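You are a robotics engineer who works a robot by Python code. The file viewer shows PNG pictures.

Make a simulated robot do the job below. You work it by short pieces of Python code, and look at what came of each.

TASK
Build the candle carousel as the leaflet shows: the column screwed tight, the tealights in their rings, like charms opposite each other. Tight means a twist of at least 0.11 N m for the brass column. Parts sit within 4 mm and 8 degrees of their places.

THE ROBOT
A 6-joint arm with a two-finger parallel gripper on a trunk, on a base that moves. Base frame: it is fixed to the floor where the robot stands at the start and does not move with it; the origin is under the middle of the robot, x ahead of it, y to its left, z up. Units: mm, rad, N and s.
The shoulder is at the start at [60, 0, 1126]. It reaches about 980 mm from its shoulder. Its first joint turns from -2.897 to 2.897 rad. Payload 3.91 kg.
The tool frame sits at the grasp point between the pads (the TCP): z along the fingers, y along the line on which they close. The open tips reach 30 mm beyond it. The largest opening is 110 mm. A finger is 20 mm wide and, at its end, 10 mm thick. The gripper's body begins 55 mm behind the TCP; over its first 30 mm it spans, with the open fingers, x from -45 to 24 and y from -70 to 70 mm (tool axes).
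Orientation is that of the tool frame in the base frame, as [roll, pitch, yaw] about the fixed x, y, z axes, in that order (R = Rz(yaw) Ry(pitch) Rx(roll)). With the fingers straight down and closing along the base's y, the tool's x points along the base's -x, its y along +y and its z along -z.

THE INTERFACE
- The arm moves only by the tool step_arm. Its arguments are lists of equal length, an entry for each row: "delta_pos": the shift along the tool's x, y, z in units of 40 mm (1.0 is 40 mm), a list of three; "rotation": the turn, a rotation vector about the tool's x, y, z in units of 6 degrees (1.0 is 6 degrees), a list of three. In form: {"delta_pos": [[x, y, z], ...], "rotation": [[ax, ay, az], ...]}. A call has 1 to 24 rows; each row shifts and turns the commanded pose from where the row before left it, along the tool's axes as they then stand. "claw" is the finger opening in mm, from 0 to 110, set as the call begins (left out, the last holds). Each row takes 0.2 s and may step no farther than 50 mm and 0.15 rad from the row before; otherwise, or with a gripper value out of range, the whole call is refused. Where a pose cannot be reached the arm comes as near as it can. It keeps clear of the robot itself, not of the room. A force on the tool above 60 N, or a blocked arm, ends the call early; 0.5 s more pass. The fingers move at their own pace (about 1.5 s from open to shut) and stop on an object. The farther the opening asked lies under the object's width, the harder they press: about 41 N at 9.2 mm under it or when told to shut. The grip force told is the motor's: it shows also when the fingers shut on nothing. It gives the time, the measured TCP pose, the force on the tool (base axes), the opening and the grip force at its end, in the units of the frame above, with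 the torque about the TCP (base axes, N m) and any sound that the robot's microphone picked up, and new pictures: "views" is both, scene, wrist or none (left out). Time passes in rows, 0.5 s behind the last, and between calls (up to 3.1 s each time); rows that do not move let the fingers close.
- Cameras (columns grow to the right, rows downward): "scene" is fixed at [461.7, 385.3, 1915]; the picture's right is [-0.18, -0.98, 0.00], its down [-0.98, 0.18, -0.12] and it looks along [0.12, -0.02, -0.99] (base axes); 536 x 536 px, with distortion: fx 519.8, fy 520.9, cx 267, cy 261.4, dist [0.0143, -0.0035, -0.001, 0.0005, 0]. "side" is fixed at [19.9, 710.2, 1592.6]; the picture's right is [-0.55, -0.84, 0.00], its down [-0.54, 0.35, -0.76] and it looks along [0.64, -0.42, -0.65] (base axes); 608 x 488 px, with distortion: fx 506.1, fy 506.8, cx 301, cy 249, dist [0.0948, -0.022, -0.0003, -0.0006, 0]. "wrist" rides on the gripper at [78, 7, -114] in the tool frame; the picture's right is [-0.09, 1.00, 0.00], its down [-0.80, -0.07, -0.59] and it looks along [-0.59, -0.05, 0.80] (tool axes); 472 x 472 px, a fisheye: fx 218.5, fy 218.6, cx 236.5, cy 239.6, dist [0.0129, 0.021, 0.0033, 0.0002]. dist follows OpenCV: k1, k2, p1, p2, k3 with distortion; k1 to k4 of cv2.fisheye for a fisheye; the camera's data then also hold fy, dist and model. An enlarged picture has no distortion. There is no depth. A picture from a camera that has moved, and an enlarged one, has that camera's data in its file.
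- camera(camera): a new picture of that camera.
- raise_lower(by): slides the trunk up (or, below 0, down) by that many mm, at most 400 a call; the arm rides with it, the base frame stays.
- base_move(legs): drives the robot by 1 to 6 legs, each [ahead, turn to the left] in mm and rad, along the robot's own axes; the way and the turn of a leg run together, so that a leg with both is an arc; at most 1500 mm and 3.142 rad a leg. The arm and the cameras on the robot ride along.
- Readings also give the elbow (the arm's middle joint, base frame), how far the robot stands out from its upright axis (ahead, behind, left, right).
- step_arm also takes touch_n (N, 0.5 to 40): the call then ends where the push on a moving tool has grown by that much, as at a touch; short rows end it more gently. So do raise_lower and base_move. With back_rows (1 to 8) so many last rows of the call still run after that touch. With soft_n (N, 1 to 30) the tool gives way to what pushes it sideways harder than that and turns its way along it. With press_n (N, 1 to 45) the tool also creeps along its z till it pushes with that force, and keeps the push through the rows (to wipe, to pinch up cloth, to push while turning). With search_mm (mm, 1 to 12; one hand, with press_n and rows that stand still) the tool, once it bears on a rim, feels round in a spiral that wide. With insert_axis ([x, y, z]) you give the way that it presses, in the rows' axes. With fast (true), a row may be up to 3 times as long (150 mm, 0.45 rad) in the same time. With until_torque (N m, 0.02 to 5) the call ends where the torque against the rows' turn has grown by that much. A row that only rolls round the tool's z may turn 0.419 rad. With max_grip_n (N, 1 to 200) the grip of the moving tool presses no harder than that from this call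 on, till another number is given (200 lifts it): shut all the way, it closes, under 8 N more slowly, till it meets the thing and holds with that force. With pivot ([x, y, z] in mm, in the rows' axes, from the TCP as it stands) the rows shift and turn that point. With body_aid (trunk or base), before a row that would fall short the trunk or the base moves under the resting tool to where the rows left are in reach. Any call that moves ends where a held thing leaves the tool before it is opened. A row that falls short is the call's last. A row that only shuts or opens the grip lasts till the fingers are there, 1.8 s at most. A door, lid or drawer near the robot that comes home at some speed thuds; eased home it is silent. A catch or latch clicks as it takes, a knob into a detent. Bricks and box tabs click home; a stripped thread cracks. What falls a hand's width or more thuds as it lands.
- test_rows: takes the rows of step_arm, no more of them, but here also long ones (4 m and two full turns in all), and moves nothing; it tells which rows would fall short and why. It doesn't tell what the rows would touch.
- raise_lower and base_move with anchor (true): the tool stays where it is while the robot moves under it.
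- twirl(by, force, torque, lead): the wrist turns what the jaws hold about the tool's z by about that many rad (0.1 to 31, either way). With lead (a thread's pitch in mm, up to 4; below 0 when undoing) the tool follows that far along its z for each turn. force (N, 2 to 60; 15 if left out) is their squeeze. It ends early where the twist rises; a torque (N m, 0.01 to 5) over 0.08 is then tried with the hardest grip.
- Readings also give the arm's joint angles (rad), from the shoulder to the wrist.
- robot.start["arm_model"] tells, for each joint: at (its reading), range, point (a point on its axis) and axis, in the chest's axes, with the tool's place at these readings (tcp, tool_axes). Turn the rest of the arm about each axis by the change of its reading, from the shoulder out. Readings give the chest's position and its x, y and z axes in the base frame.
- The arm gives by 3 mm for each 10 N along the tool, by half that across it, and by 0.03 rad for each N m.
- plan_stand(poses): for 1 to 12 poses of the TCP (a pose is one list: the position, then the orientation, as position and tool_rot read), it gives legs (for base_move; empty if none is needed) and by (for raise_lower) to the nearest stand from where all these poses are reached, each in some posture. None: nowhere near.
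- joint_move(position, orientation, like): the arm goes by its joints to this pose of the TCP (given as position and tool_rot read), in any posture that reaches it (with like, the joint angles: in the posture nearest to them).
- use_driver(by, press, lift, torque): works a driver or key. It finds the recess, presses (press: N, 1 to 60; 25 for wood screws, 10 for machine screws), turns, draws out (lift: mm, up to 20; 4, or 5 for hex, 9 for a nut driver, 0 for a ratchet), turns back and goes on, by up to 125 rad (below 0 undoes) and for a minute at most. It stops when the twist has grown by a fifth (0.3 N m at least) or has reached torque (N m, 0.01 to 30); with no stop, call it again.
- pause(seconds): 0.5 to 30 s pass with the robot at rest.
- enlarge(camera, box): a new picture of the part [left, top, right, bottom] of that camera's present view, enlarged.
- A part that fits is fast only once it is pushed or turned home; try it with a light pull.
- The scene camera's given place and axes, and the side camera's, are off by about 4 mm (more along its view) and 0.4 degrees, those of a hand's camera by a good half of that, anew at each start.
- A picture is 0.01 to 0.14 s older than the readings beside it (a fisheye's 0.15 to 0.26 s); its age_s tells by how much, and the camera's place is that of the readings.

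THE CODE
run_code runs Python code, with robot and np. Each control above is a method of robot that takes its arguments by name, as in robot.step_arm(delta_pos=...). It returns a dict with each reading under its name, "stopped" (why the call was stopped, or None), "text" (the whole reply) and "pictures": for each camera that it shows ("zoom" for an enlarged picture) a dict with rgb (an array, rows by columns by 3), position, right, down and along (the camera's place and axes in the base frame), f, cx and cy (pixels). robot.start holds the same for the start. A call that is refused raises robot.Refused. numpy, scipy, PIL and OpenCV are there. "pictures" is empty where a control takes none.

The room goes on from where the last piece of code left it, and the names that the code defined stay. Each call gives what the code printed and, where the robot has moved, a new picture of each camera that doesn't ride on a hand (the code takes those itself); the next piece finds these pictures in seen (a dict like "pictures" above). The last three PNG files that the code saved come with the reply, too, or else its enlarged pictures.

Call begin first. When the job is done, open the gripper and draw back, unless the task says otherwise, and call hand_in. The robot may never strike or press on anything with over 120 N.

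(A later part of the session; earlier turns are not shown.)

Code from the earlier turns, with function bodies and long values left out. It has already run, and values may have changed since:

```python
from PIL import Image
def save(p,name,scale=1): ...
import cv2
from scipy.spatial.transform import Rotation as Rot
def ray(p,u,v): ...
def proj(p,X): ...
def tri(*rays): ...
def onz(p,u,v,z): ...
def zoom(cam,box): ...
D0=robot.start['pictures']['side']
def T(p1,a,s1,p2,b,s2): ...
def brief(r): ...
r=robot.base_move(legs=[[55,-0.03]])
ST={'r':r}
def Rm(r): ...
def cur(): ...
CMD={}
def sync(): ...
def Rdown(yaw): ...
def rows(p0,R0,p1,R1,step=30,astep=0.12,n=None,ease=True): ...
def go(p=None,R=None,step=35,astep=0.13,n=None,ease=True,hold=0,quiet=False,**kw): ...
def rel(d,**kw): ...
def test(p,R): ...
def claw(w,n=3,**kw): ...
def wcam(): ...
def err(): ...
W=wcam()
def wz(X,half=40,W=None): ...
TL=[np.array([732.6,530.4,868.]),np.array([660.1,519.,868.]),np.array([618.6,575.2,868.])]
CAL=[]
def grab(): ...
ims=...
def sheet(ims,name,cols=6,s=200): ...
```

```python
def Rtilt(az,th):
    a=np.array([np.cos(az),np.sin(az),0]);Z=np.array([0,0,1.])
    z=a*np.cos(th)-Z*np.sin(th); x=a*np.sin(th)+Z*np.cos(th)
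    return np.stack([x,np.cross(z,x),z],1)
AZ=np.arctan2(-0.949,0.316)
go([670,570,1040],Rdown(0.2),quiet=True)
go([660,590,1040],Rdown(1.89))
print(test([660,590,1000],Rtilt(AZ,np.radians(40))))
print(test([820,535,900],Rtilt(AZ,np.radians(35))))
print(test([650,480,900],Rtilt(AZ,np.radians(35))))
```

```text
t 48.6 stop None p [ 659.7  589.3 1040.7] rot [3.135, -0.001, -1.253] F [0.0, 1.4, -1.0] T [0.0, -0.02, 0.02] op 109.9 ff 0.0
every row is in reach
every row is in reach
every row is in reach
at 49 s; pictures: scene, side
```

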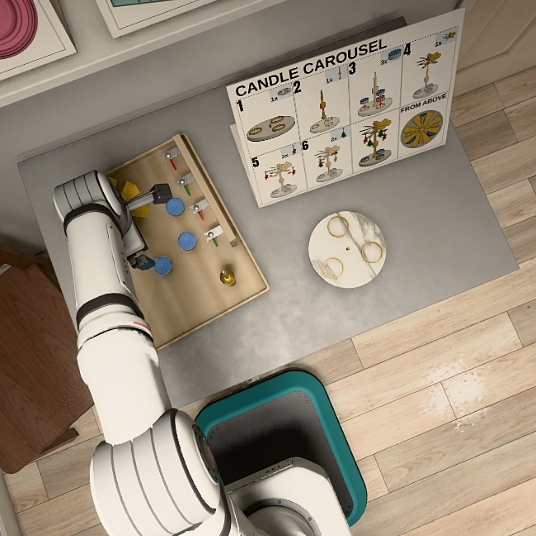

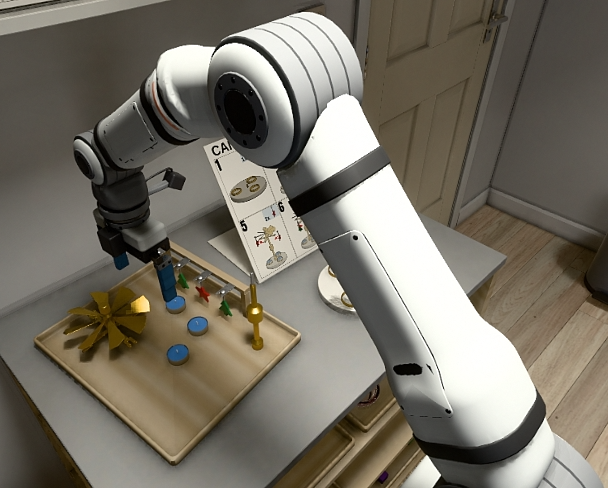

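```python
ims=[]
go([670,600,1020],Rtilt(AZ,np.radians(55)),hold=2); ims+=grab()
W=wcam(); save(W,'b.png',1.5)
CHV=[wz([740,492,905],70,W)]; save(CHV[0],'c.png',2)
go([660,560,1010],Rtilt(AZ,np.radians(115)),hold=2); ims+=grab()
go([670,570,1060],Rdown(1.0),hold=2); ims+=grab()
def bluecont(z):
    a=z['rgb'].astype(float); m=((a[...,2]-a[...,0])>12).astype(np.uint8)
    m=cv2.morphologyEx(m,cv2.MORPH_CLOSE,np.ones((3,3),np.uint8))
    cs,_=cv2.findContours(m,cv2.RETR_EXTERNAL,cv2.CHAIN_APPROX_NONE)
    cs=[c[:,0].astype(float) for c in cs if len(c)>100]
    c=min(cs,key=lambda c:np.linalg.norm(c.mean(0)-236)); return c
from scipy.optimize import least_squares
def campose(z,par):
    # correction in tool frame: dt (mm), drot (rad)
    tR=z['tR']; dR=tR@Rot.from_rotvec(par[3:6]/1000).as_matrix()@tR.T
    return z['position']+tR@par[:3], dR@z['right'],dR@z['down'],dR@z['along']
def backp(z,par,c,zz):
    o,r_,d_,a_=campose(z,par)
    D=a_+np.outer((c[:,0]-z['cx'])/z['f'],r_)+np.outer((c[:,1]-z['cy'])/z['f'],d_)
    return o+D*((zz-o[2])/D[:,2])[:,None]
CC=[bluecont(z)[::8] for i,z in CAL]
def res(x,full=False):
    par=x[:6];zz=x[6];rad=x[7];out=[];cs=[]
    for (i,z),c in zip(CAL,CC):
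        P=backp(z,par,c,zz)[:,:2]-x[8+2*i:10+2*i]
        out.append((np.linalg.norm(P,axis=1)-rad)/np.sqrt(len(c))*2)
        cs.append(np.linalg.lstsq(np.c_[2*P,np.ones(len(P))],(P**2).sum(1),rcond=None)[0][:2])
    if full: return np.array(cs)
    return np.concatenate(out+[par[:3]/3*0.7,par[3:]/4*0.7])
x0=np.r_[np.zeros(6),868,18,np.concatenate([t[:2] for t in TL])]
s=least_squares(res,x0); print(s.x); print(res(s.x,True).reshape(-1,6)); print(np.sqrt(np.diag(np.linalg.inv(s.jac.T@s.jac))))
```

```text
t 51.2 stop None p [ 669.2  598.8 1019.5] rot [3.14, -0.606, -1.252] F [0.4, -0.5, 0.8] T [0.01, 0.01, 0.03] op 109.9 ff 0.1
t 54.3 stop None p [ 660.4  558.6 1010.3] rot [-3.14, 0.439, -1.252] F [0.2, 0.6, 0.2] T [0.03, -0.01, 0.0] op 109.9 ff 0.0
t 57.2 stop None p [ 669.5  569.5 1061.5] rot [-3.141, 0.004, -2.143] F [-0.5, 0.6, 0.3] T [0.01, -0.03, -0.01] op 109.9 ff 0.1
[ -3.44  -2.11   0.23   1.23  13.53  -3.1  860.1   18.07 737.77 531.99
 662.16 519.12 620.05 576.07]
[[ 0.34 -0.11  0.61 -0.07  0.48 -0.09]
 [ 0.2  -0.8   0.61 -0.94  0.69 -0.71]
 [ 0.11 -0.54  0.01 -0.41  0.07 -0.64]
 [-0.11  0.13 -0.32  0.3  -0.18  0.28]
 [ 0.24 -0.28  0.71 -0.3   0.64 -0.19]
 [-0.09  1.9   0.44  1.62  0.4   1.17]
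 [-0.41 -0.14 -0.41 -0.12 -0.55 -0.32]
 [-0.48 -0.22 -0.66 -0.18 -0.4   0.01]
 [ 0.64  0.07 -0.14  0.06 -0.17  0.09]
 [-0.43 -0.1  -0.79  0.03 -0.95  0.42]]
[0.81 1.02 1.31 3.57 2.69 2.93 1.02 0.15 0.54 0.44 0.28 0.44 0.4  0.28]
at 57 s; pictures: scene, side, b.png, c.png
```

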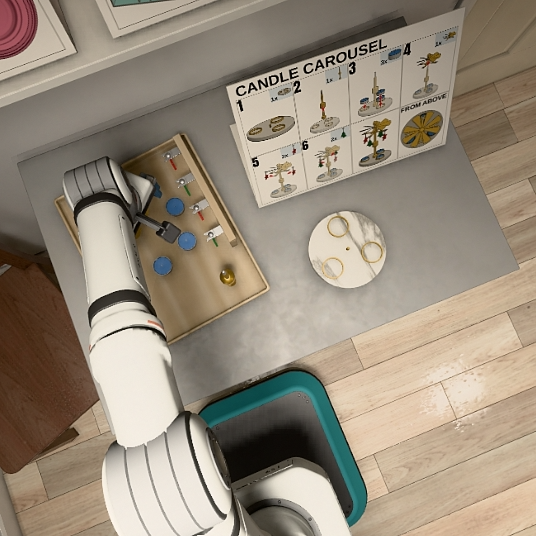

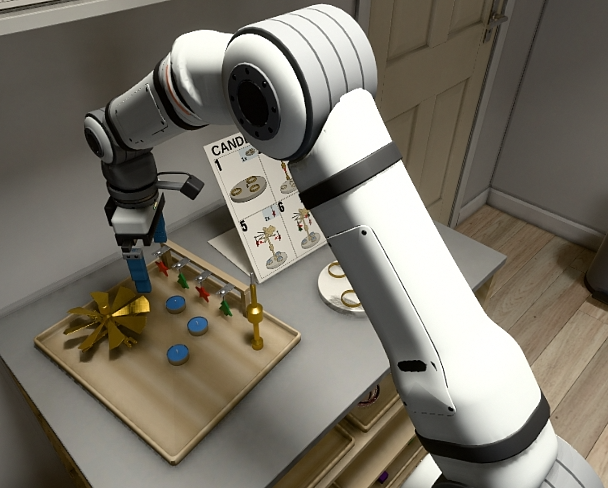

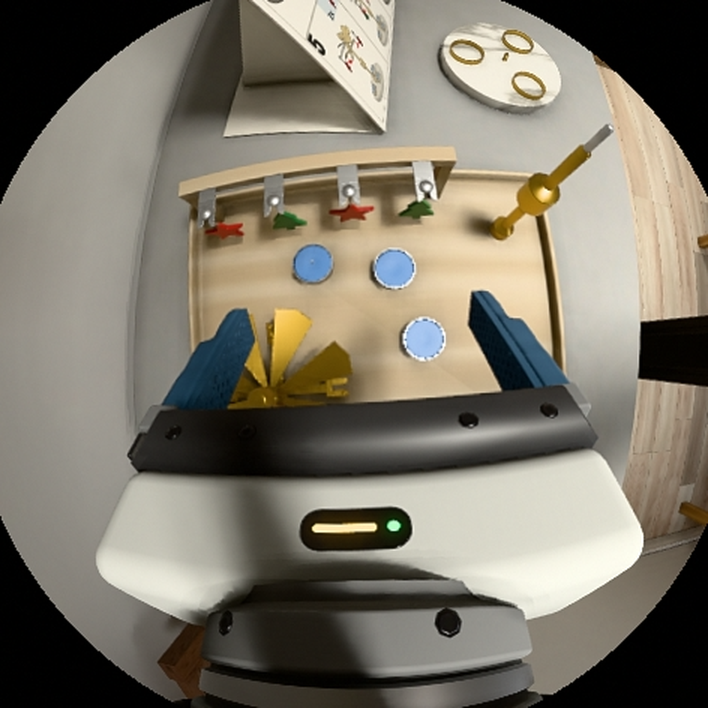

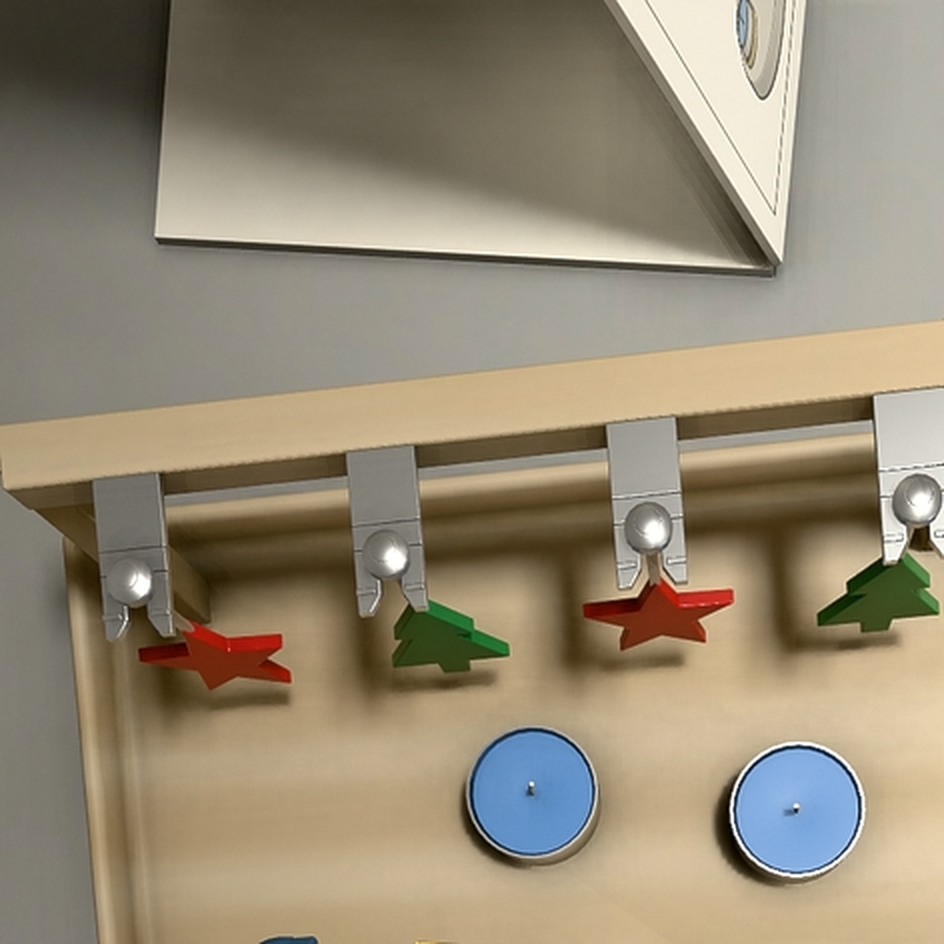

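```python
from PIL import ImageDraw
def corr(z,par):
    z2=dict(z); o,r_,d_,a_=campose(z,par); z2.update(position=o,right=r_,down=d_,along=a_); return z2
def overlay(z,polys,name,s=2,cols=('red','lime','cyan','yellow','magenta')):
    im=Image.fromarray(z['rgb']); im=im.resize((int(im.width*s),int(im.height*s)),Image.LANCZOS); d=ImageDraw.Draw(im)
    for k,(zz,P) in enumerate(polys):
        uv=np.atleast_2d(proj(zz,P)); uv=(uv+0.5)*s-0.5
        if len(uv)==1:
            u,v=uv[0]; d.line([u-6,v,u+6,v],fill=cols[k%len(cols)]); d.line([u,v-6,u,v+6],fill=cols[k%len(cols)])
        else: d.line([tuple(x) for x in uv],fill=cols[k%len(cols)],width=1)
    im.save(name)
def fingerpoly(z,w):
    P=np.array([[10,w/2,-20],[10,w/2,30],[-10,w/2,30],[-10,w/2,-20],[-10,-w/2,-20],[-10,-w/2,30],[10,-w/2,30],[10,-w/2,-20]])
    return z['tp']+P@z['tR'].T
r=claw(30,n=8)
p,R=cur(); F1=wz(p+R@[0,0,15],45)
overlay(F1,[(F1,fingerpoly(F1,r['opening'])),(corr(F1,s.x[:6]),fingerpoly(F1,r['opening']))],'a.png')
r=claw(0,n=8)
p,R=cur(); F2=wz(p+R@[0,0,15],45)
overlay(F2,[(F2,fingerpoly(F2,r['opening'])),(corr(F2,s.x[:6]),fingerpoly(F2,r['opening']))],'b.png')
u,v=proj(D0,p); FS=zoom('side',[u-40,v-40,u+40,v+30]); FS['tp'],FS['tR']=cur()
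overlay(FS,[(FS,fingerpoly(FS,0))],'c.png',1.5)
for i,z in CAL[::3]: print(z['tR'].T@(z['position']-z['tp']), z['tR'].T@z['along']*1000)
```

```text
t 60.2 stop None p [ 668.8  568.4 1059.8] rot [-3.141, 0.004, -2.143] F [0.0, 0.0, -1.6] T [-0.02, -0.02, 0.0] op 30.2 ff 0.1
t 62.4 stop None p [ 668.5  568.1 1060.2] rot [-3.141, 0.004, -2.143] F [0.0, 0.7, 0.2] T [0.0, -0.02, 0.01] op 0.0 ff 30.1
[  78.49    5.44 -115.2 ] [-591.99  -49.22  804.37]
[  77.08    7.39 -113.2 ] [-591.1   -52.1   804.87]
[  77.6     6.84 -113.85] [-591.29  -52.72  804.81]
[  76.95    5.05 -113.24] [-593.03  -51.59  803.6 ]
[  76.68    6.8  -113.45] [-591.45  -52.17  804.65]
[  79.27    7.44 -112.44] [-593.25  -51.83  803.34]
[  78.96    6.84 -114.16] [-593.47  -53.11  803.06]
[  78.42    6.79 -114.39] [-592.16  -52.33  804.14]
[  76.37    7.66 -113.98] [-591.99  -51.56  804.25]
[  78.48    7.62 -112.62] [-591.61  -52.11  804.6 ]
at 62 s; pictures: scene, side, a.png, b.png, c.png
```

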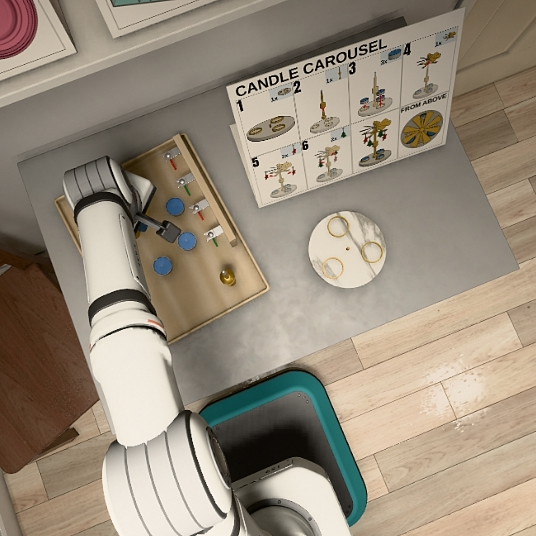

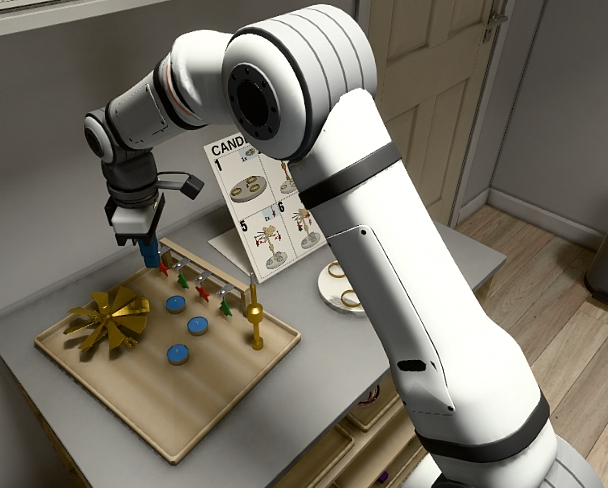

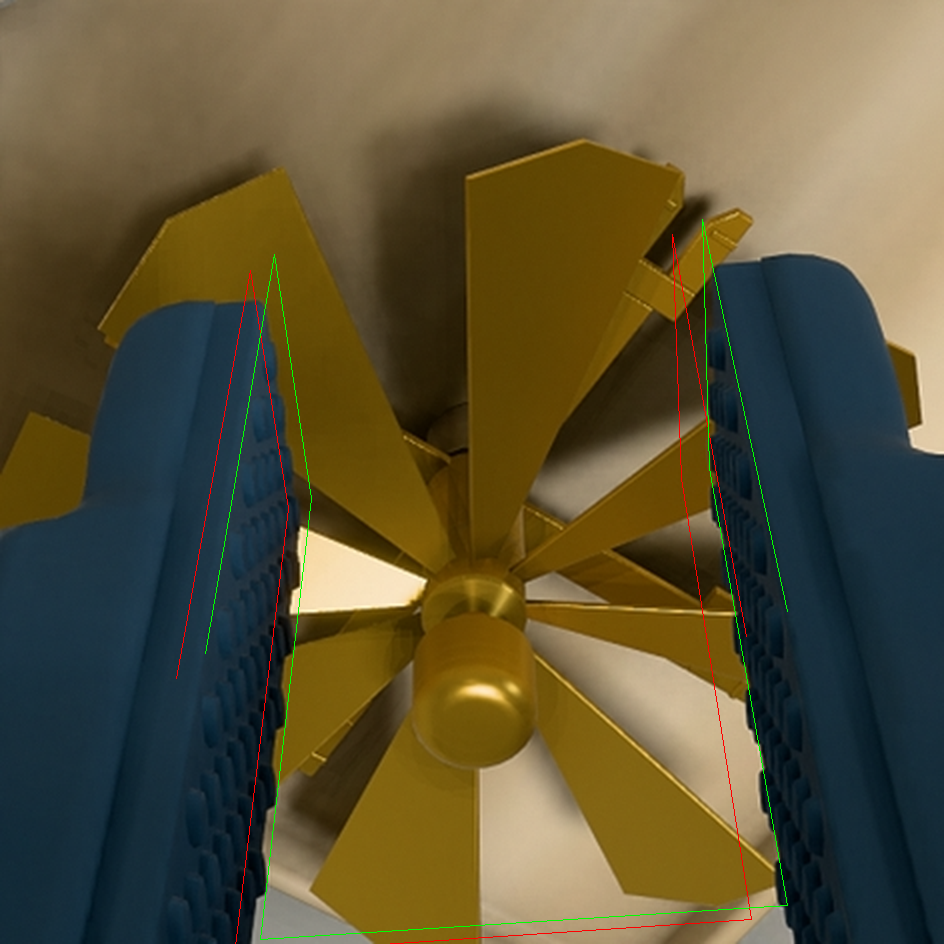

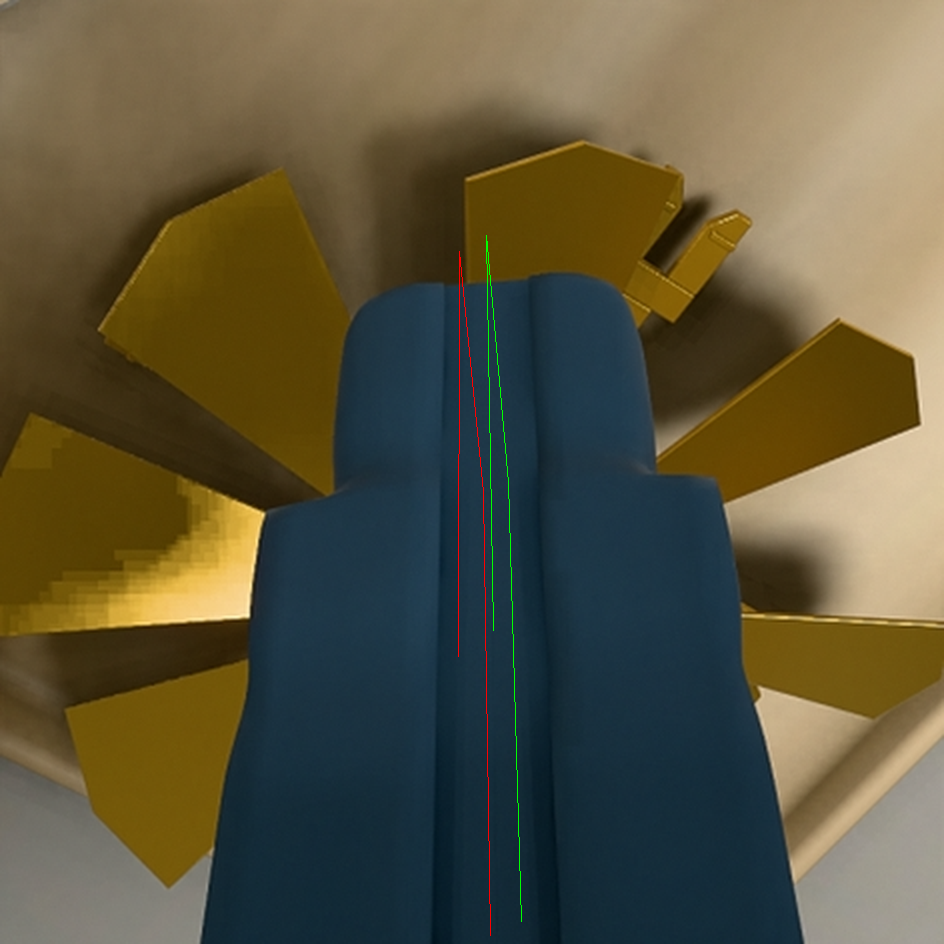

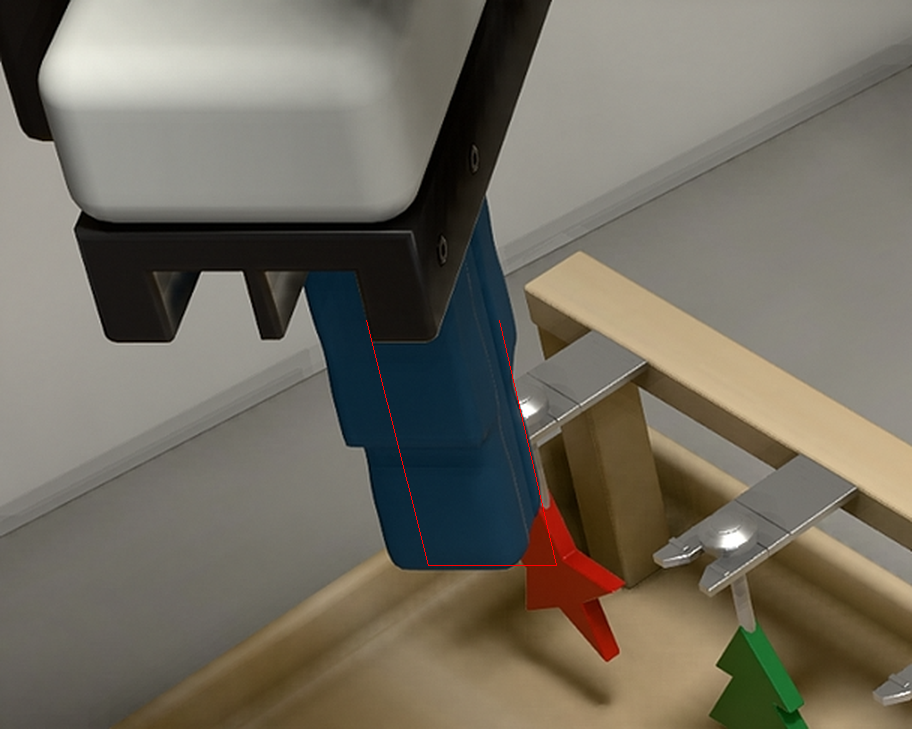

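```python
print(F1['position'],F2['position'],F1['along']*1000,F2['along']*1000)
for i,z in CAL[:9]: print(z['position'],z['along']*1000)
def Cm(z): return np.stack([z['right'],z['down'],z['along']],1)
Rtc=Rot.from_matrix([z['tR'].T@Cm(z) for i,z in CAL[::3]]).mean().as_matrix(); print(Rtc*1000)
ptc=np.mean([z['tR'].T@(z['position']-z['tp']) for i,z in CAL[::3]],0); print(ptc)
for i,z in CAL[::3]:
    R=Cm(z)@Rtc.T; print(z['position']-R@np.array([78,7,-114.]),z['tp'])
NP=len(CAL)//3
def res2(x):
    par=x[:6];zz=x[6];rad=x[7];out=[]
    e=x[14:].reshape(NP,3)
    for k,((i,z),c) in enumerate(zip(CAL,CC)):
        z2=dict(z); z2['position']=z['position']+e[k//3]
        P=backp(z2,par,c,zz)[:,:2]-x[8+2*i:10+2*i]
        out.append((np.linalg.norm(P,axis=1)-rad)/np.sqrt(len(c))*1.4/0.15)
    return np.concatenate(out+[par[:3]/2,par[3:]/4,e.ravel()/0.7])
s2=least_squares(res2,np.r_[s.x,np.zeros(3*NP)]); print(s2.x[:14]); print(s2.x[14:].reshape(-1,3)); print(np.sqrt(np.diag(np.linalg.inv(s2.jac.T@s2.jac)))[:14])
```

```text
[ 621.8  507.1 1174.1] [ 621.5  506.9 1174.6] [ 366.   470.7 -802.7] [ 365.9  470.6 -802.8]
[ 521.   435.1 1279.1] [ 589.9   69.6 -804.4]
[ 521.   435.1 1279.1] [ 589.9   69.6 -804.4]
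[ 521.   435.1 1279.1] [ 589.9   69.6 -804.4]
[ 591.4  561.1 1123.9] [ 589.6   66.6 -804.9]
[ 591.4  561.1 1123.9] [ 589.6   66.6 -804.9]
[ 591.4  561.1 1123.9] [ 589.6   66.6 -804.9]
[ 649.9  492.9 1122.8] [ 149.4  575.1 -804.4]
[ 649.9  492.9 1122.8] [ 149.4  575.1 -804.4]
[ 649.9  492.9 1122.8] [ 149.4  575.1 -804.4]
[[ -87.62 -801.06 -592.14]
 [ 996.15  -70.6   -51.88]
 [  -0.24 -594.4   804.17]]
[  77.83    6.79 -113.65]
[ 598.73  444.12 1165.07] [ 599.   445.4 1163.9]
[ 669.09  569.71 1009.8 ] [ 668.4  569.2 1010.7]
[ 669.72  568.63 1008.77] [ 669.4  568.4 1009. ]
[ 668.86  570.83 1009.92] [ 669.1  568.6 1010.6]
[ 670.64  570.22 1060.29] [ 669.4  570.2 1060.9]
[ 670.38  571.79 1008.05] [ 670.5  570.6 1009.5]
[ 668.18  570.62 1010.31] [ 668.   569.8 1010. ]
[ 669.48  598.77 1020.06] [ 669.2  598.8 1019.5]
[ 659.26  559.78 1010.95] [ 660.4  558.6 1010.3]
[ 668.7   569.36 1060.06] [ 669.5  569.5 1061.5]
[ -1.38  -2.47   1.02  -0.06   6.74  -2.47 859.89  18.07 737.91 531.83
 662.25 519.01 620.15 576.02]
[[-1.15 -0.22 -0.73]
 [-0.22  0.85  0.33]
 [ 0.06  0.68  0.32]
 [ 0.12 -0.3   0.11]
 [-0.59  0.17  0.46]
 [-0.12 -1.4   1.06]
 [ 0.5  -0.14 -0.02]
 [ 0.53  0.14 -0.06]
 [-0.1   0.4  -0.64]
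 [ 0.96 -0.16 -0.83]]
[0.63 0.55 1.03 1.7  1.67 2.87 1.1  0.08 0.41 0.36 0.27 0.31 0.3  0.28]
at 62 s; pictures: none, as the robot has not moved
```

```python
cmds=np.array([[600,445,1165]]+[[670,570,1010]]*3+[[670,570,1060]]+[[670,570,1010]]*2+[[670,600,1020],[660,560,1010],[670,570,1060]],float)
PTC=np.array([77.9,6.9,-113.8])
def campos_tcp(z): return z['position']-(Cm(z)@Rtc.T)@PTC
A_=np.array([campos_tcp(z) for i,z in CAL[::3]])-cmds; B_=np.array([z['tp'] for i,z in CAL[::3]])-cmds
print(A_.mean(0),A_.std(0),B_.mean(0),B_.std(0))
off=(A_.mean(0)+B_.mean(0))/2
for wc,wa,wb in [(1,0,0),(0,1,0),(0,0,1),(0,.5,.5),(.5,.25,.25),(.7,.15,.15)]:
    Z=[]
    for k,(i,z) in enumerate(CAL):
        j=k//3; R=Rot.from_matrix([Cm(z)@Rtc.T,z['tR']]).mean().as_matrix()
        tp=cmds[j]+wc*off+wa*A_[j]+wb*B_[j]
        C=R@Rtc; z2=dict(z); z2.update(position=tp+R@PTC,right=C[:,0],down=C[:,1],along=C[:,2],tR=R); Z.append(z2)
    def res3(x):
        par=x[:6];zz=x[6];rad=x[7];out=[]
        e=x[14:].reshape(NP,3)
        for k,((i,_),z,c) in enumerate(zip(CAL,Z,CC)):
            z2=dict(z); z2['position']=z['position']+e[k//3]
            P=backp(z2,par,c,zz)[:,:2]-x[8+2*i:10+2*i]
            out.append((np.linalg.norm(P,axis=1)-rad)/np.sqrt(len(c))*1.4/0.15)
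        return np.concatenate(out+[par[:3]/2,par[3:]/4,e.ravel()/0.5])
    s3=least_squares(res3,s2.x); print((wc,wa,wb),s3.x[:14],s3.x[14:].reshape(-1,3).std(0),round(s3.cost,1))
```

```text
[-0.75 -0.12  0.02] [0.71 0.97 0.78] [-0.71 -0.59  0.09] [0.73 0.77 0.81]
(1, 0, 0) [ -1.71  -2.35   2.62   0.91   7.93  -4.34 859.52  17.99 737.65 531.71
 662.35 518.8  620.34 575.47] [0.69 0.41 0.44] 70.5
(0, 1, 0) [ -1.48  -2.51   0.89   0.32   7.23  -4.18 859.76  18.08 738.11 531.93
 662.4  518.97 620.18 575.96] [0.55 0.58 0.48] 70.5
(0, 0, 1) [ -2.3   -2.44   3.59   0.3    7.88  -1.25 859.59  17.92 737.46 531.41
 662.37 518.78 620.68 575.4 ] [0.56 0.56 0.55] 74.5
(0, 0.5, 0.5) [ -1.89  -2.48   2.24   0.31   7.55  -2.72 859.67  18.   737.78 531.67
 662.38 518.88 620.43 575.68] [0.47 0.49 0.46] 67.0
(0.5, 0.25, 0.25) [ -1.8   -2.41   2.43   0.61   7.74  -3.53 859.6   17.99 737.72 531.69
 662.37 518.84 620.38 575.57] [0.48 0.35 0.39] 63.1
(0.7, 0.15, 0.15) [ -1.76  -2.38   2.51   0.73   7.82  -3.86 859.57  17.99 737.69 531.7
 662.36 518.83 620.37 575.53] [0.55 0.35 0.39] 64.7
at 62 s; pictures: none, as the robot has not moved
```

```python
PAR=np.array([-1.8,-2.42,2.3,0.6,7.7,-3.4])
CMD['p']=CMD['p']+off
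def fix(z,wc=0.4):
    tp,tR=cur()
    R=Rot.from_matrix([Cm(z)@Rtc.T,tR]).mean().as_matrix()
    m=(campos_tcp(z)+tp)/2
    if np.linalg.norm(m-CMD['p'])>3: wc=0
    p=wc*CMD['p']+(1-wc)*m
    C=R@Rot.from_rotvec(PAR[3:]/1000).as_matrix()@Rtc
    z=dict(z); z.update(position=p+R@(PTC+PAR[:3]),right=C[:,0],down=C[:,1],along=C[:,2],tp=p,tR=R); return z
def wv(X,half=40,wc=0.4):
    W=fix(wcam(),wc); u,v=proj(W,X)
    u=np.clip(u,half,472-half); v=np.clip(v,half,472-half)
    return fix(zoom('wrist',[u-half,v-half,u+half,v+half]),wc)
claw(60,n=1)
go([600,560,1090],Rdown(0.2),quiet=True)
go([540,560,1020],Rtilt(np.radians(-80),np.radians(70)),hold=2)
C1=wv([564,444,945],85); save(C1,'a.png',2)
go([540,560,1100],Rdown(0.2),quiet=True)
go([470,440,1090],Rdown(0.2),hold=2)
C2=wv([564,444,945],70); save(C2,'b.png',2)
```

```text
t 63.8 stop None p [ 669.7  569.5 1060.5] rot [-3.141, 0.002, -2.143] F [-0.8, 0.2, -0.2] T [0.01, 0.0, 0.01] op 59.7 ff 0.0
t 70.4 stop None p [ 539.6  559.1 1020.2] rot [-3.136, -0.351, -1.4] F [-0.2, 0.5, 0.1] T [-0.02, -0.03, 0.0] op 59.7 ff 0.1
t 76.7 stop None p [ 467.7  439.3 1088.8] rot [3.141, 0.0, -2.944] F [0.3, 0.2, -0.8] T [0.0, 0.01, 0.0] op 59.7 ff 0.1
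at 77 s; pictures: scene, side, a.png, b.png
```

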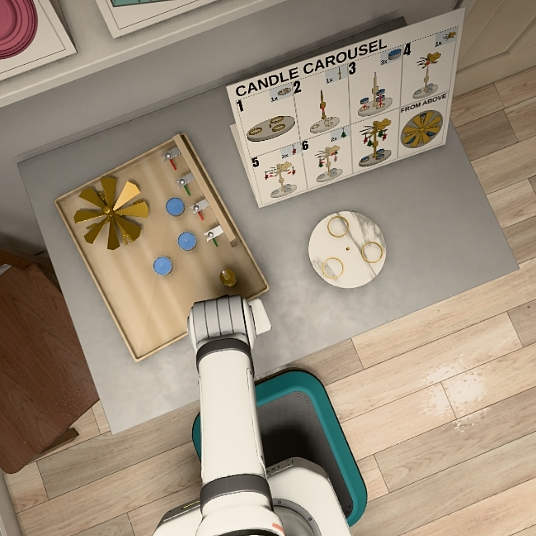

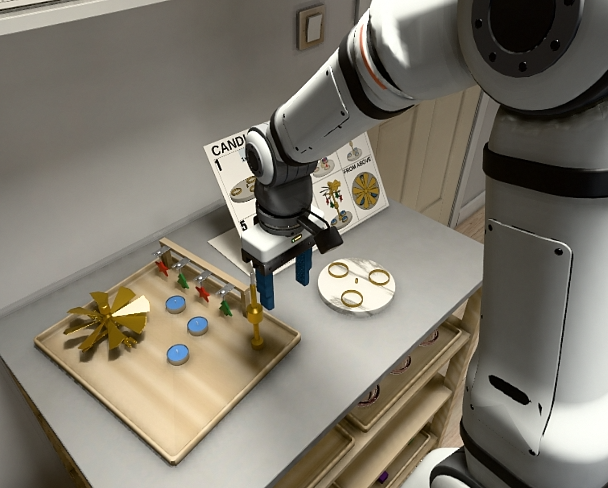

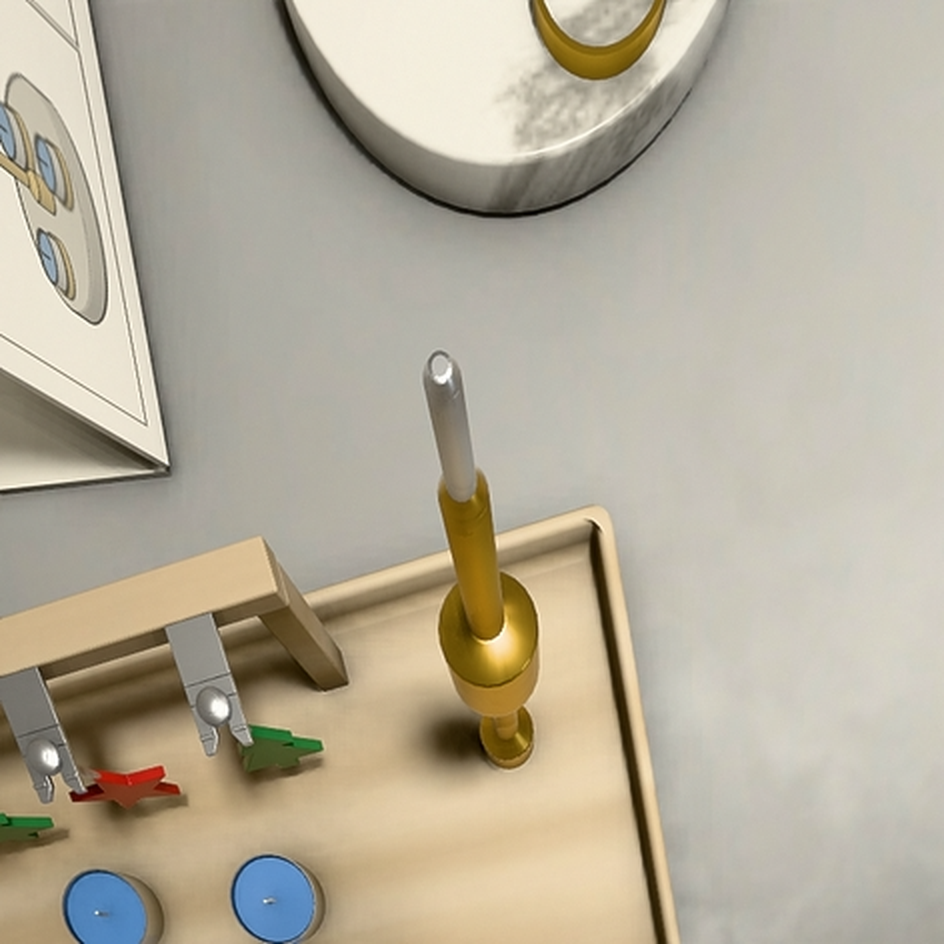

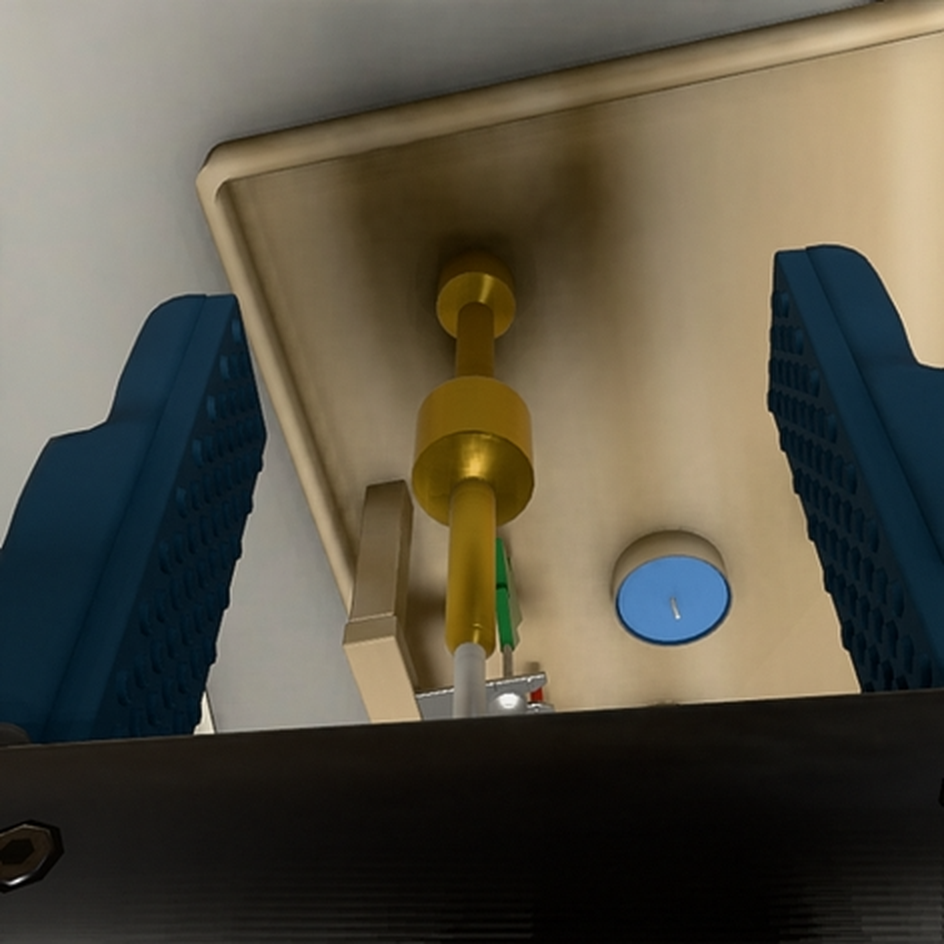

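```python
def px(u,v,s): return (u+0.5)/s-0.5,(v+0.5)/s-0.5
def rs(z,u,v,s): return ray(z,*px(u,v,s))
def vaxis(rays):
    A=[];b=[]
    for o,d in rays:
        n=np.array([-d[1],d[0]]);n/=np.linalg.norm(n);A.append(n);b.append(n@o[:2])
    x=np.linalg.lstsq(np.array(A),np.array(b),rcond=None)[0]; return x,np.array(A)@x-b
def zat(rr,xy):
    o,d=rr; t=(np.array(xy)-o[:2])@d[:2]/(d[:2]@d[:2]); return o[2]+t*d[2]
ax,e=vaxis([rs(C1,440,363,2),rs(C1,489,629,2),rs(C1,507,736,2),rs(C2,470,650,2),rs(C2,473.5,479,2),rs(C2,476,305,2)]); print(ax,e)
print('tip',zat(rs(C1,440,363,2),ax),'bulge top',zat(rs(C1,489,629,2),ax),zat(rs(C2,473.5,479,2),ax),'foot top',zat(rs(C1,507,736,2),ax),zat(rs(C2,476,305,2),ax))
def circ(c,r,n=48,R=np.eye(3)):
    t=np.linspace(0,2*np.pi,n); return np.array(c,float)+np.stack([r*np.cos(t),r*np.sin(t),0*t],1)@R.T
prof=[(845,11),(859,11),(921,14),(943,14),(1003,5),(1028,3)]
overlay(C1,[(C1,circ([*ax,z],r)) for z,r in prof],'a.png')
overlay(C2,[(C2,circ([*ax,z],r)) for z,r in prof],'b.png')
```

```text
[565.14 444.37] [ 0.18  0.23 -0.41 -0.09 -0.1   0.19]
tip 1028.4258721017977 bulge top 945.0472494070615 942.8860886957427 foot top 852.5923271006956 855.5652821469132
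at 77 s; pictures: a.png, b.png
```

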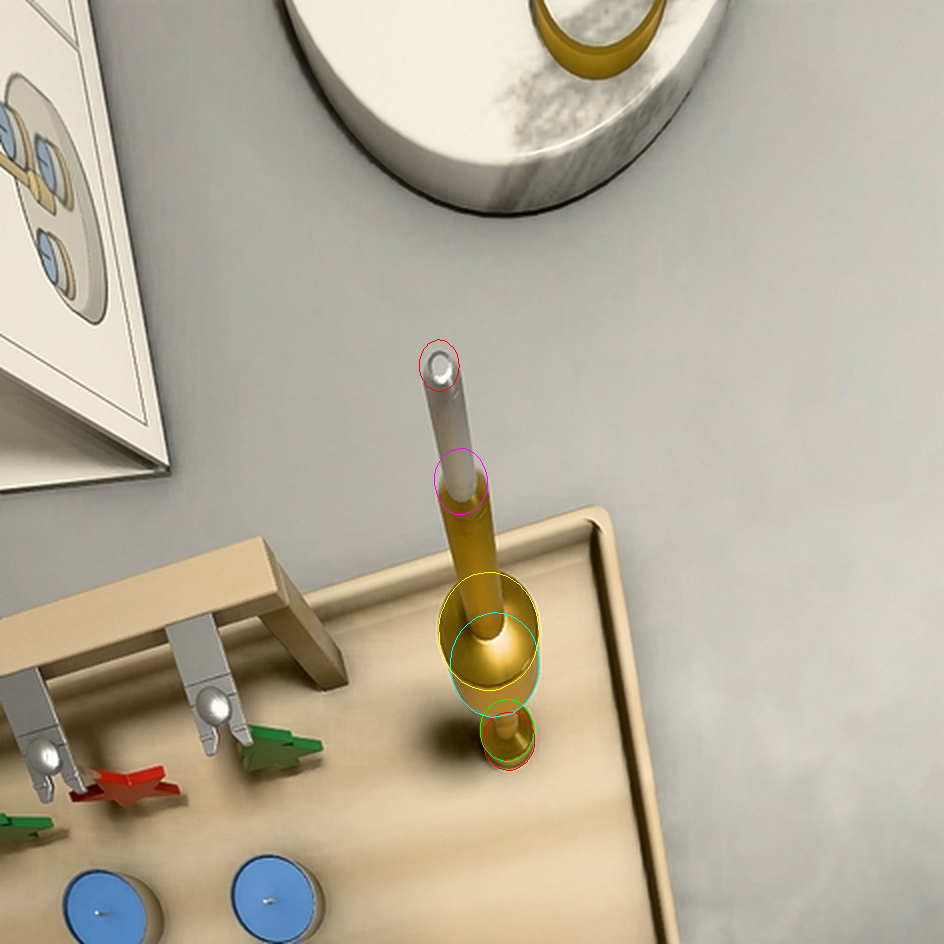

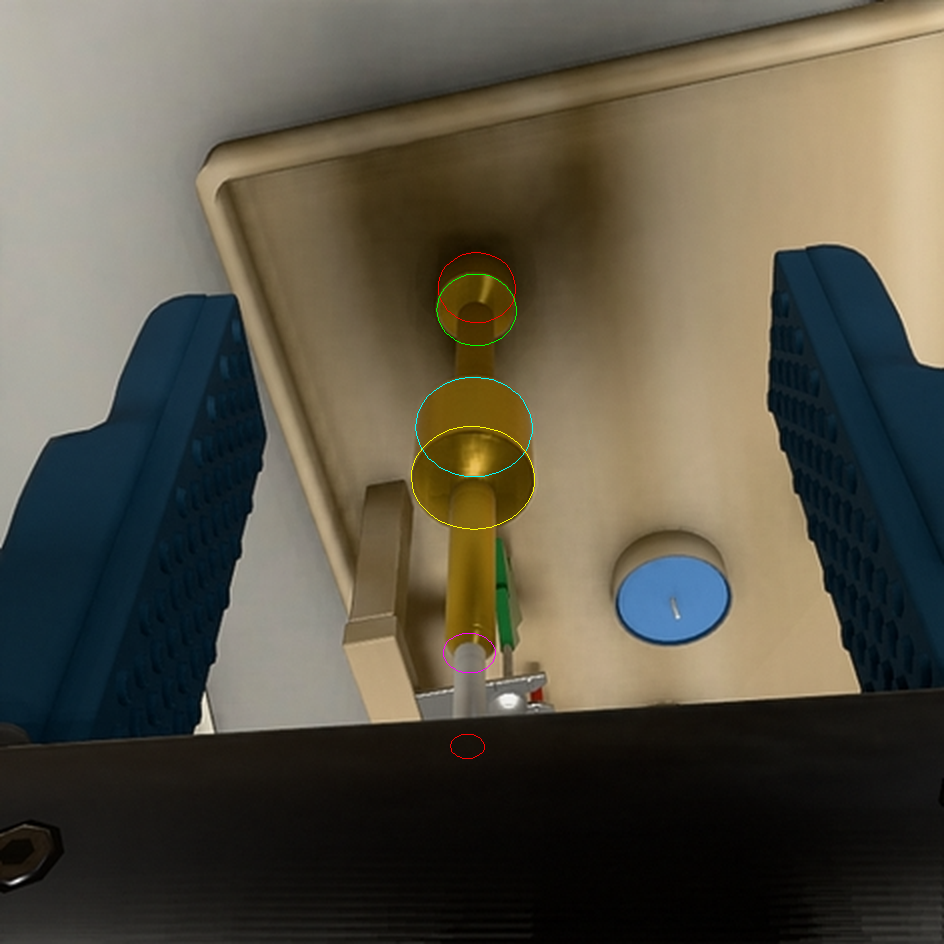

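```python
COL=ax.copy()
go([480,300,1090],quiet=True)
BV=[]
for p,yaw in [([570,200,1000],0.2),([584,190,960],1.3),([584,215,960],-1.6),([584,200,960],-2.9),([584,200,950],-0.4)]:
    go(p,Rdown(yaw),hold=2,claw=100)
    BV.append((wv([584,199.6,868],30),wv([584,199.6,866],100)))
sheet([b[0]['rgb'] for b in BV],'a.png',3,472)
sheet([b[1]['rgb'] for b in BV],'b.png',3,472)
```

```text
t 80.4 stop None p [569.4 198.5 999.7] rot [3.141, 0.0, -2.944] F [0.8, -0.4, 1.0] T [-0.01, 0.0, 0.02] op 99.7 ff 0.1
t 83.5 stop None p [583.8 190.4 958.5] rot [3.14, 0.002, -1.846] F [-1.6, -0.2, -0.1] T [0.03, -0.02, 0.05] op 99.7 ff 0.0
t 91.1 stop None p [584.2 214.9 960.8] rot [3.14, -0.003, 1.544] F [0.5, 0.0, 0.3] T [0.05, -0.01, -0.01] op 99.7 ff 0.1
t 94.6 stop None p [582.9 199.7 959.6] rot [-3.137, -0.004, 0.236] F [-0.3, -0.8, -0.6] T [-0.02, -0.06, 0.0] op 99.7 ff 0.0
t 101.2 stop None p [582.8 199.9 949.4] rot [-3.138, -0.003, 2.736] F [0.7, -0.3, -0.2] T [0.01, 0.0, -0.01] op 99.7 ff 0.0
at 101 s; pictures: scene, side, a.png, b.png
```

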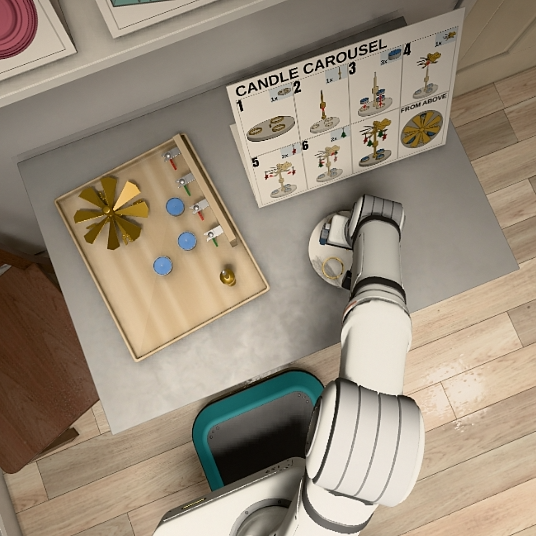

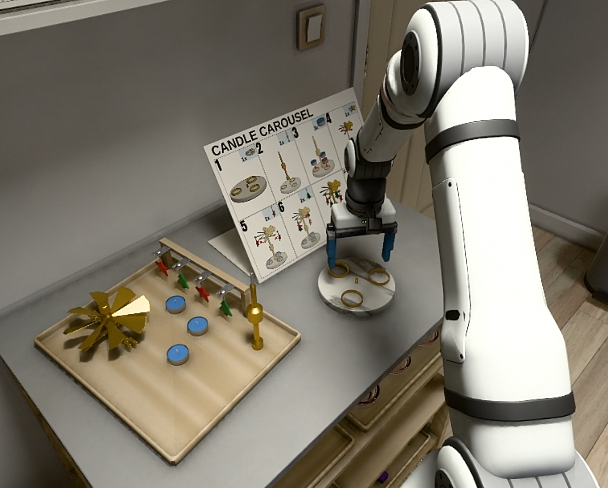

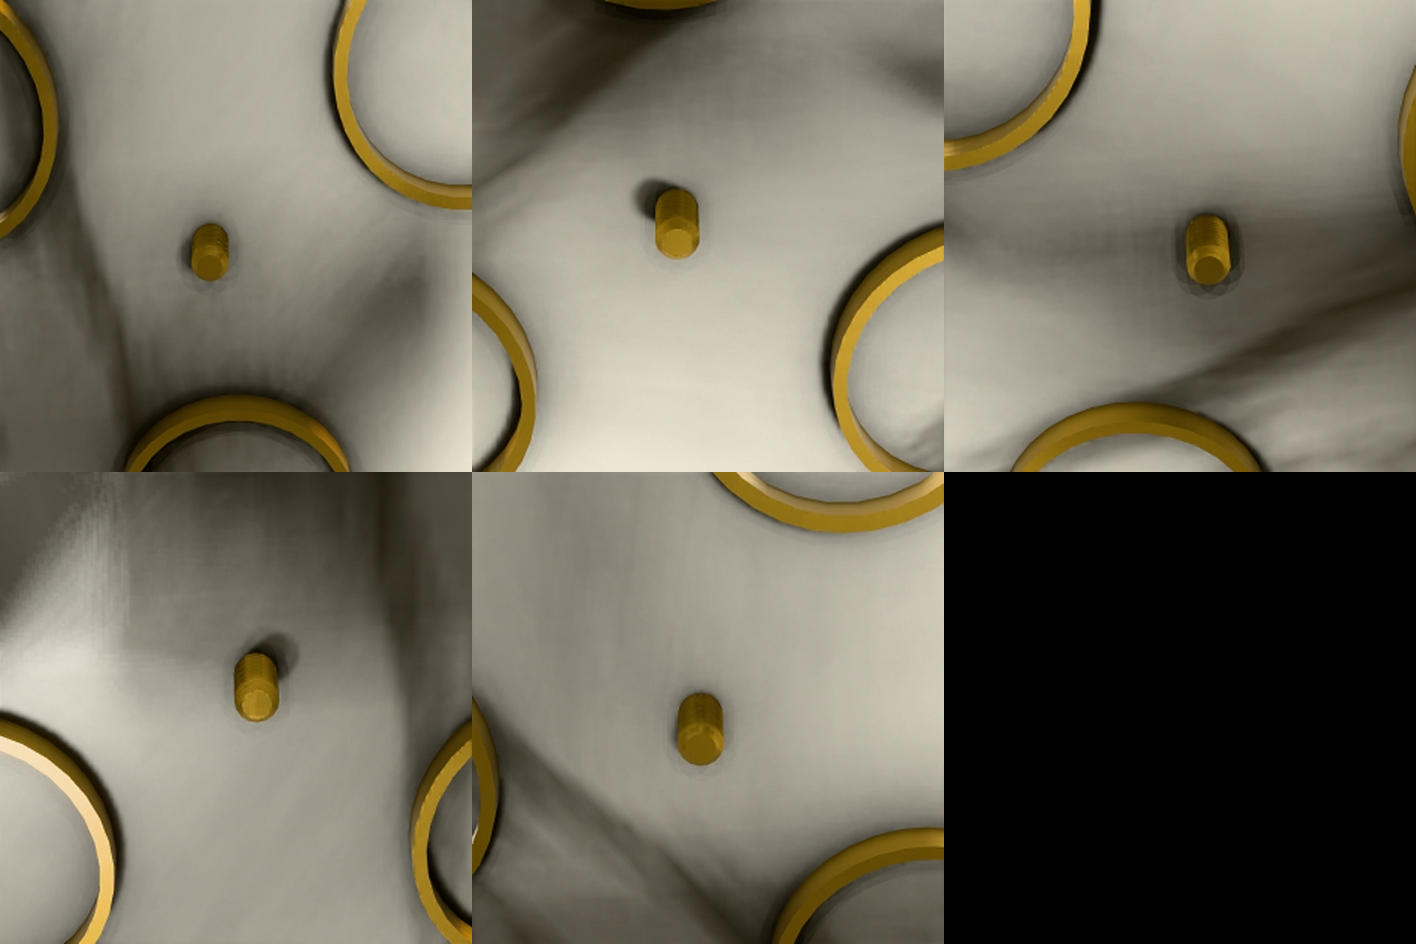

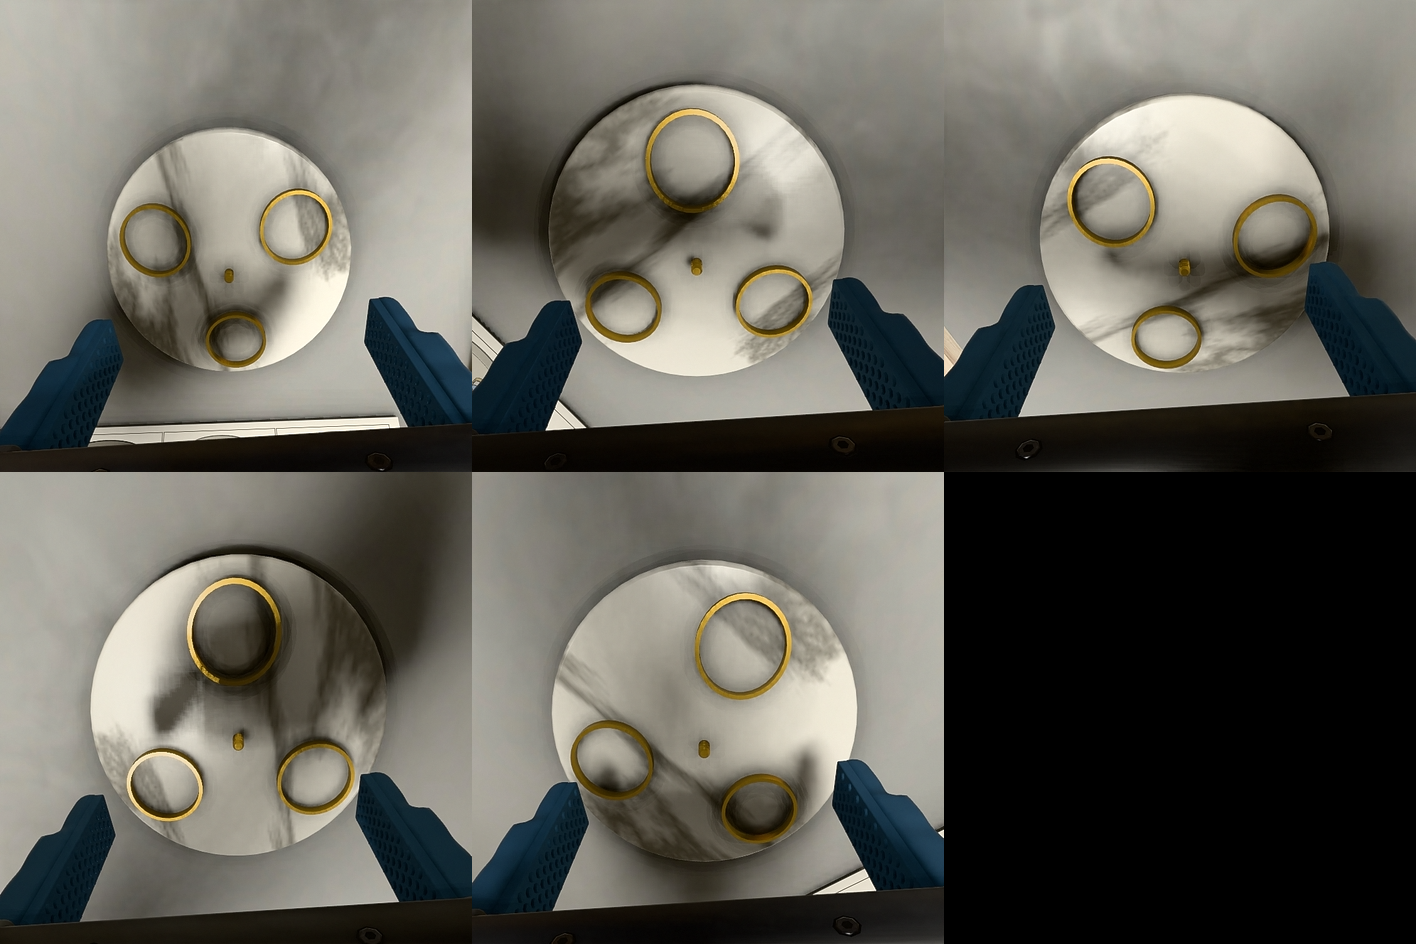

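```python
tops=[(209.5,268),(677.5-472,243.5),(1209-944,269.5),(257,704.5-472),(701-472,750.5-472)]
STUD,e=tri(*[ray(b[0],*t) for b,t in zip(BV,tops)]); print(STUD,e)
for b,t in zip(BV,tops): print(onz(b[0],*t,STUD[2]))
def bp(z,c,zz):
    D=z['along']+np.outer((c[:,0]-z['cx'])/z['f'],z['right'])+np.outer((c[:,1]-z['cy'])/z['f'],z['down'])
    o=z['position']; return o+D*((zz-o[2])/D[:,2])[:,None]
def goldmask(z):
    a=z['rgb'].astype(float); return ((a[...,0]-a[...,2])>0.42*a[...,0]+8)&(a[...,0]>55)
RG0=np.array([[633.5,209.],[569.3,152.],[552,236.]])
data=[]
for vi,b in enumerate(BV):
    z=b[1]; m=goldmask(z).astype(np.uint8); m=cv2.morphologyEx(m,cv2.MORPH_CLOSE,np.ones((2,2),np.uint8))
    cs,h=cv2.findContours(m,cv2.RETR_EXTERNAL,cv2.CHAIN_APPROX_NONE)
    for c in cs:
        if len(c)<120: continue
        c=cv2.convexHull(c)[:,0].astype(float); P=bp(z,c,863)[:,:2]
        k=np.argmin(np.linalg.norm(RG0-P.mean(0),axis=1))
        if np.linalg.norm(RG0[k]-P.mean(0))<12: data.append((vi,k,c))
def rres(x):
    out=[]
    for vi,k,c in data:
        z=BV[vi][1]; cen=x[3+2*k:5+2*k]
        d=np.min([np.linalg.norm(bp(z,c,zz)[:,:2]-cen,axis=1) for zz in np.linspace(x[0],x[1],4)],0)
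        out.append(d-x[2])
    return np.concatenate(out)
sr=least_squares(rres,np.r_[860,866,22,RG0.ravel()],loss='soft_l1',f_scale=0.4); print(len(data),sr.x,np.std(sr.fun))
RG=sr.x[3:].reshape(3,2); print(RG.mean(0),np.linalg.norm(RG-RG.mean(0),axis=1))
z=BV[4][0]; overlay(z,[(z,circ([*STUD[:2],zz],3)) for zz in (860,869,871)],'a.png')
z=BV[4][1]; overlay(z,[(z,circ([*c,sr.x[1]],sr.x[2])) for c in RG]+[(z,circ([*STUD[:2],860],78))],'b.png')
```

```text
[587.19 196.75 870.15] [0.92, 0.6, 0.24, 0.11, 0.26]
[587.02 195.85 870.15]
[587.39 197.37 870.15]
[587.39 196.89 870.15]
[587.16 196.86 870.15]
[586.98 196.93 870.15]
14 [860.02 864.61  21.6  635.68 207.14 571.8  149.88 554.11 233.74] 0.5116997126004624
[587.19 196.92] [49.55 49.5  49.5 ]
at 101 s; pictures: a.png, b.png
```

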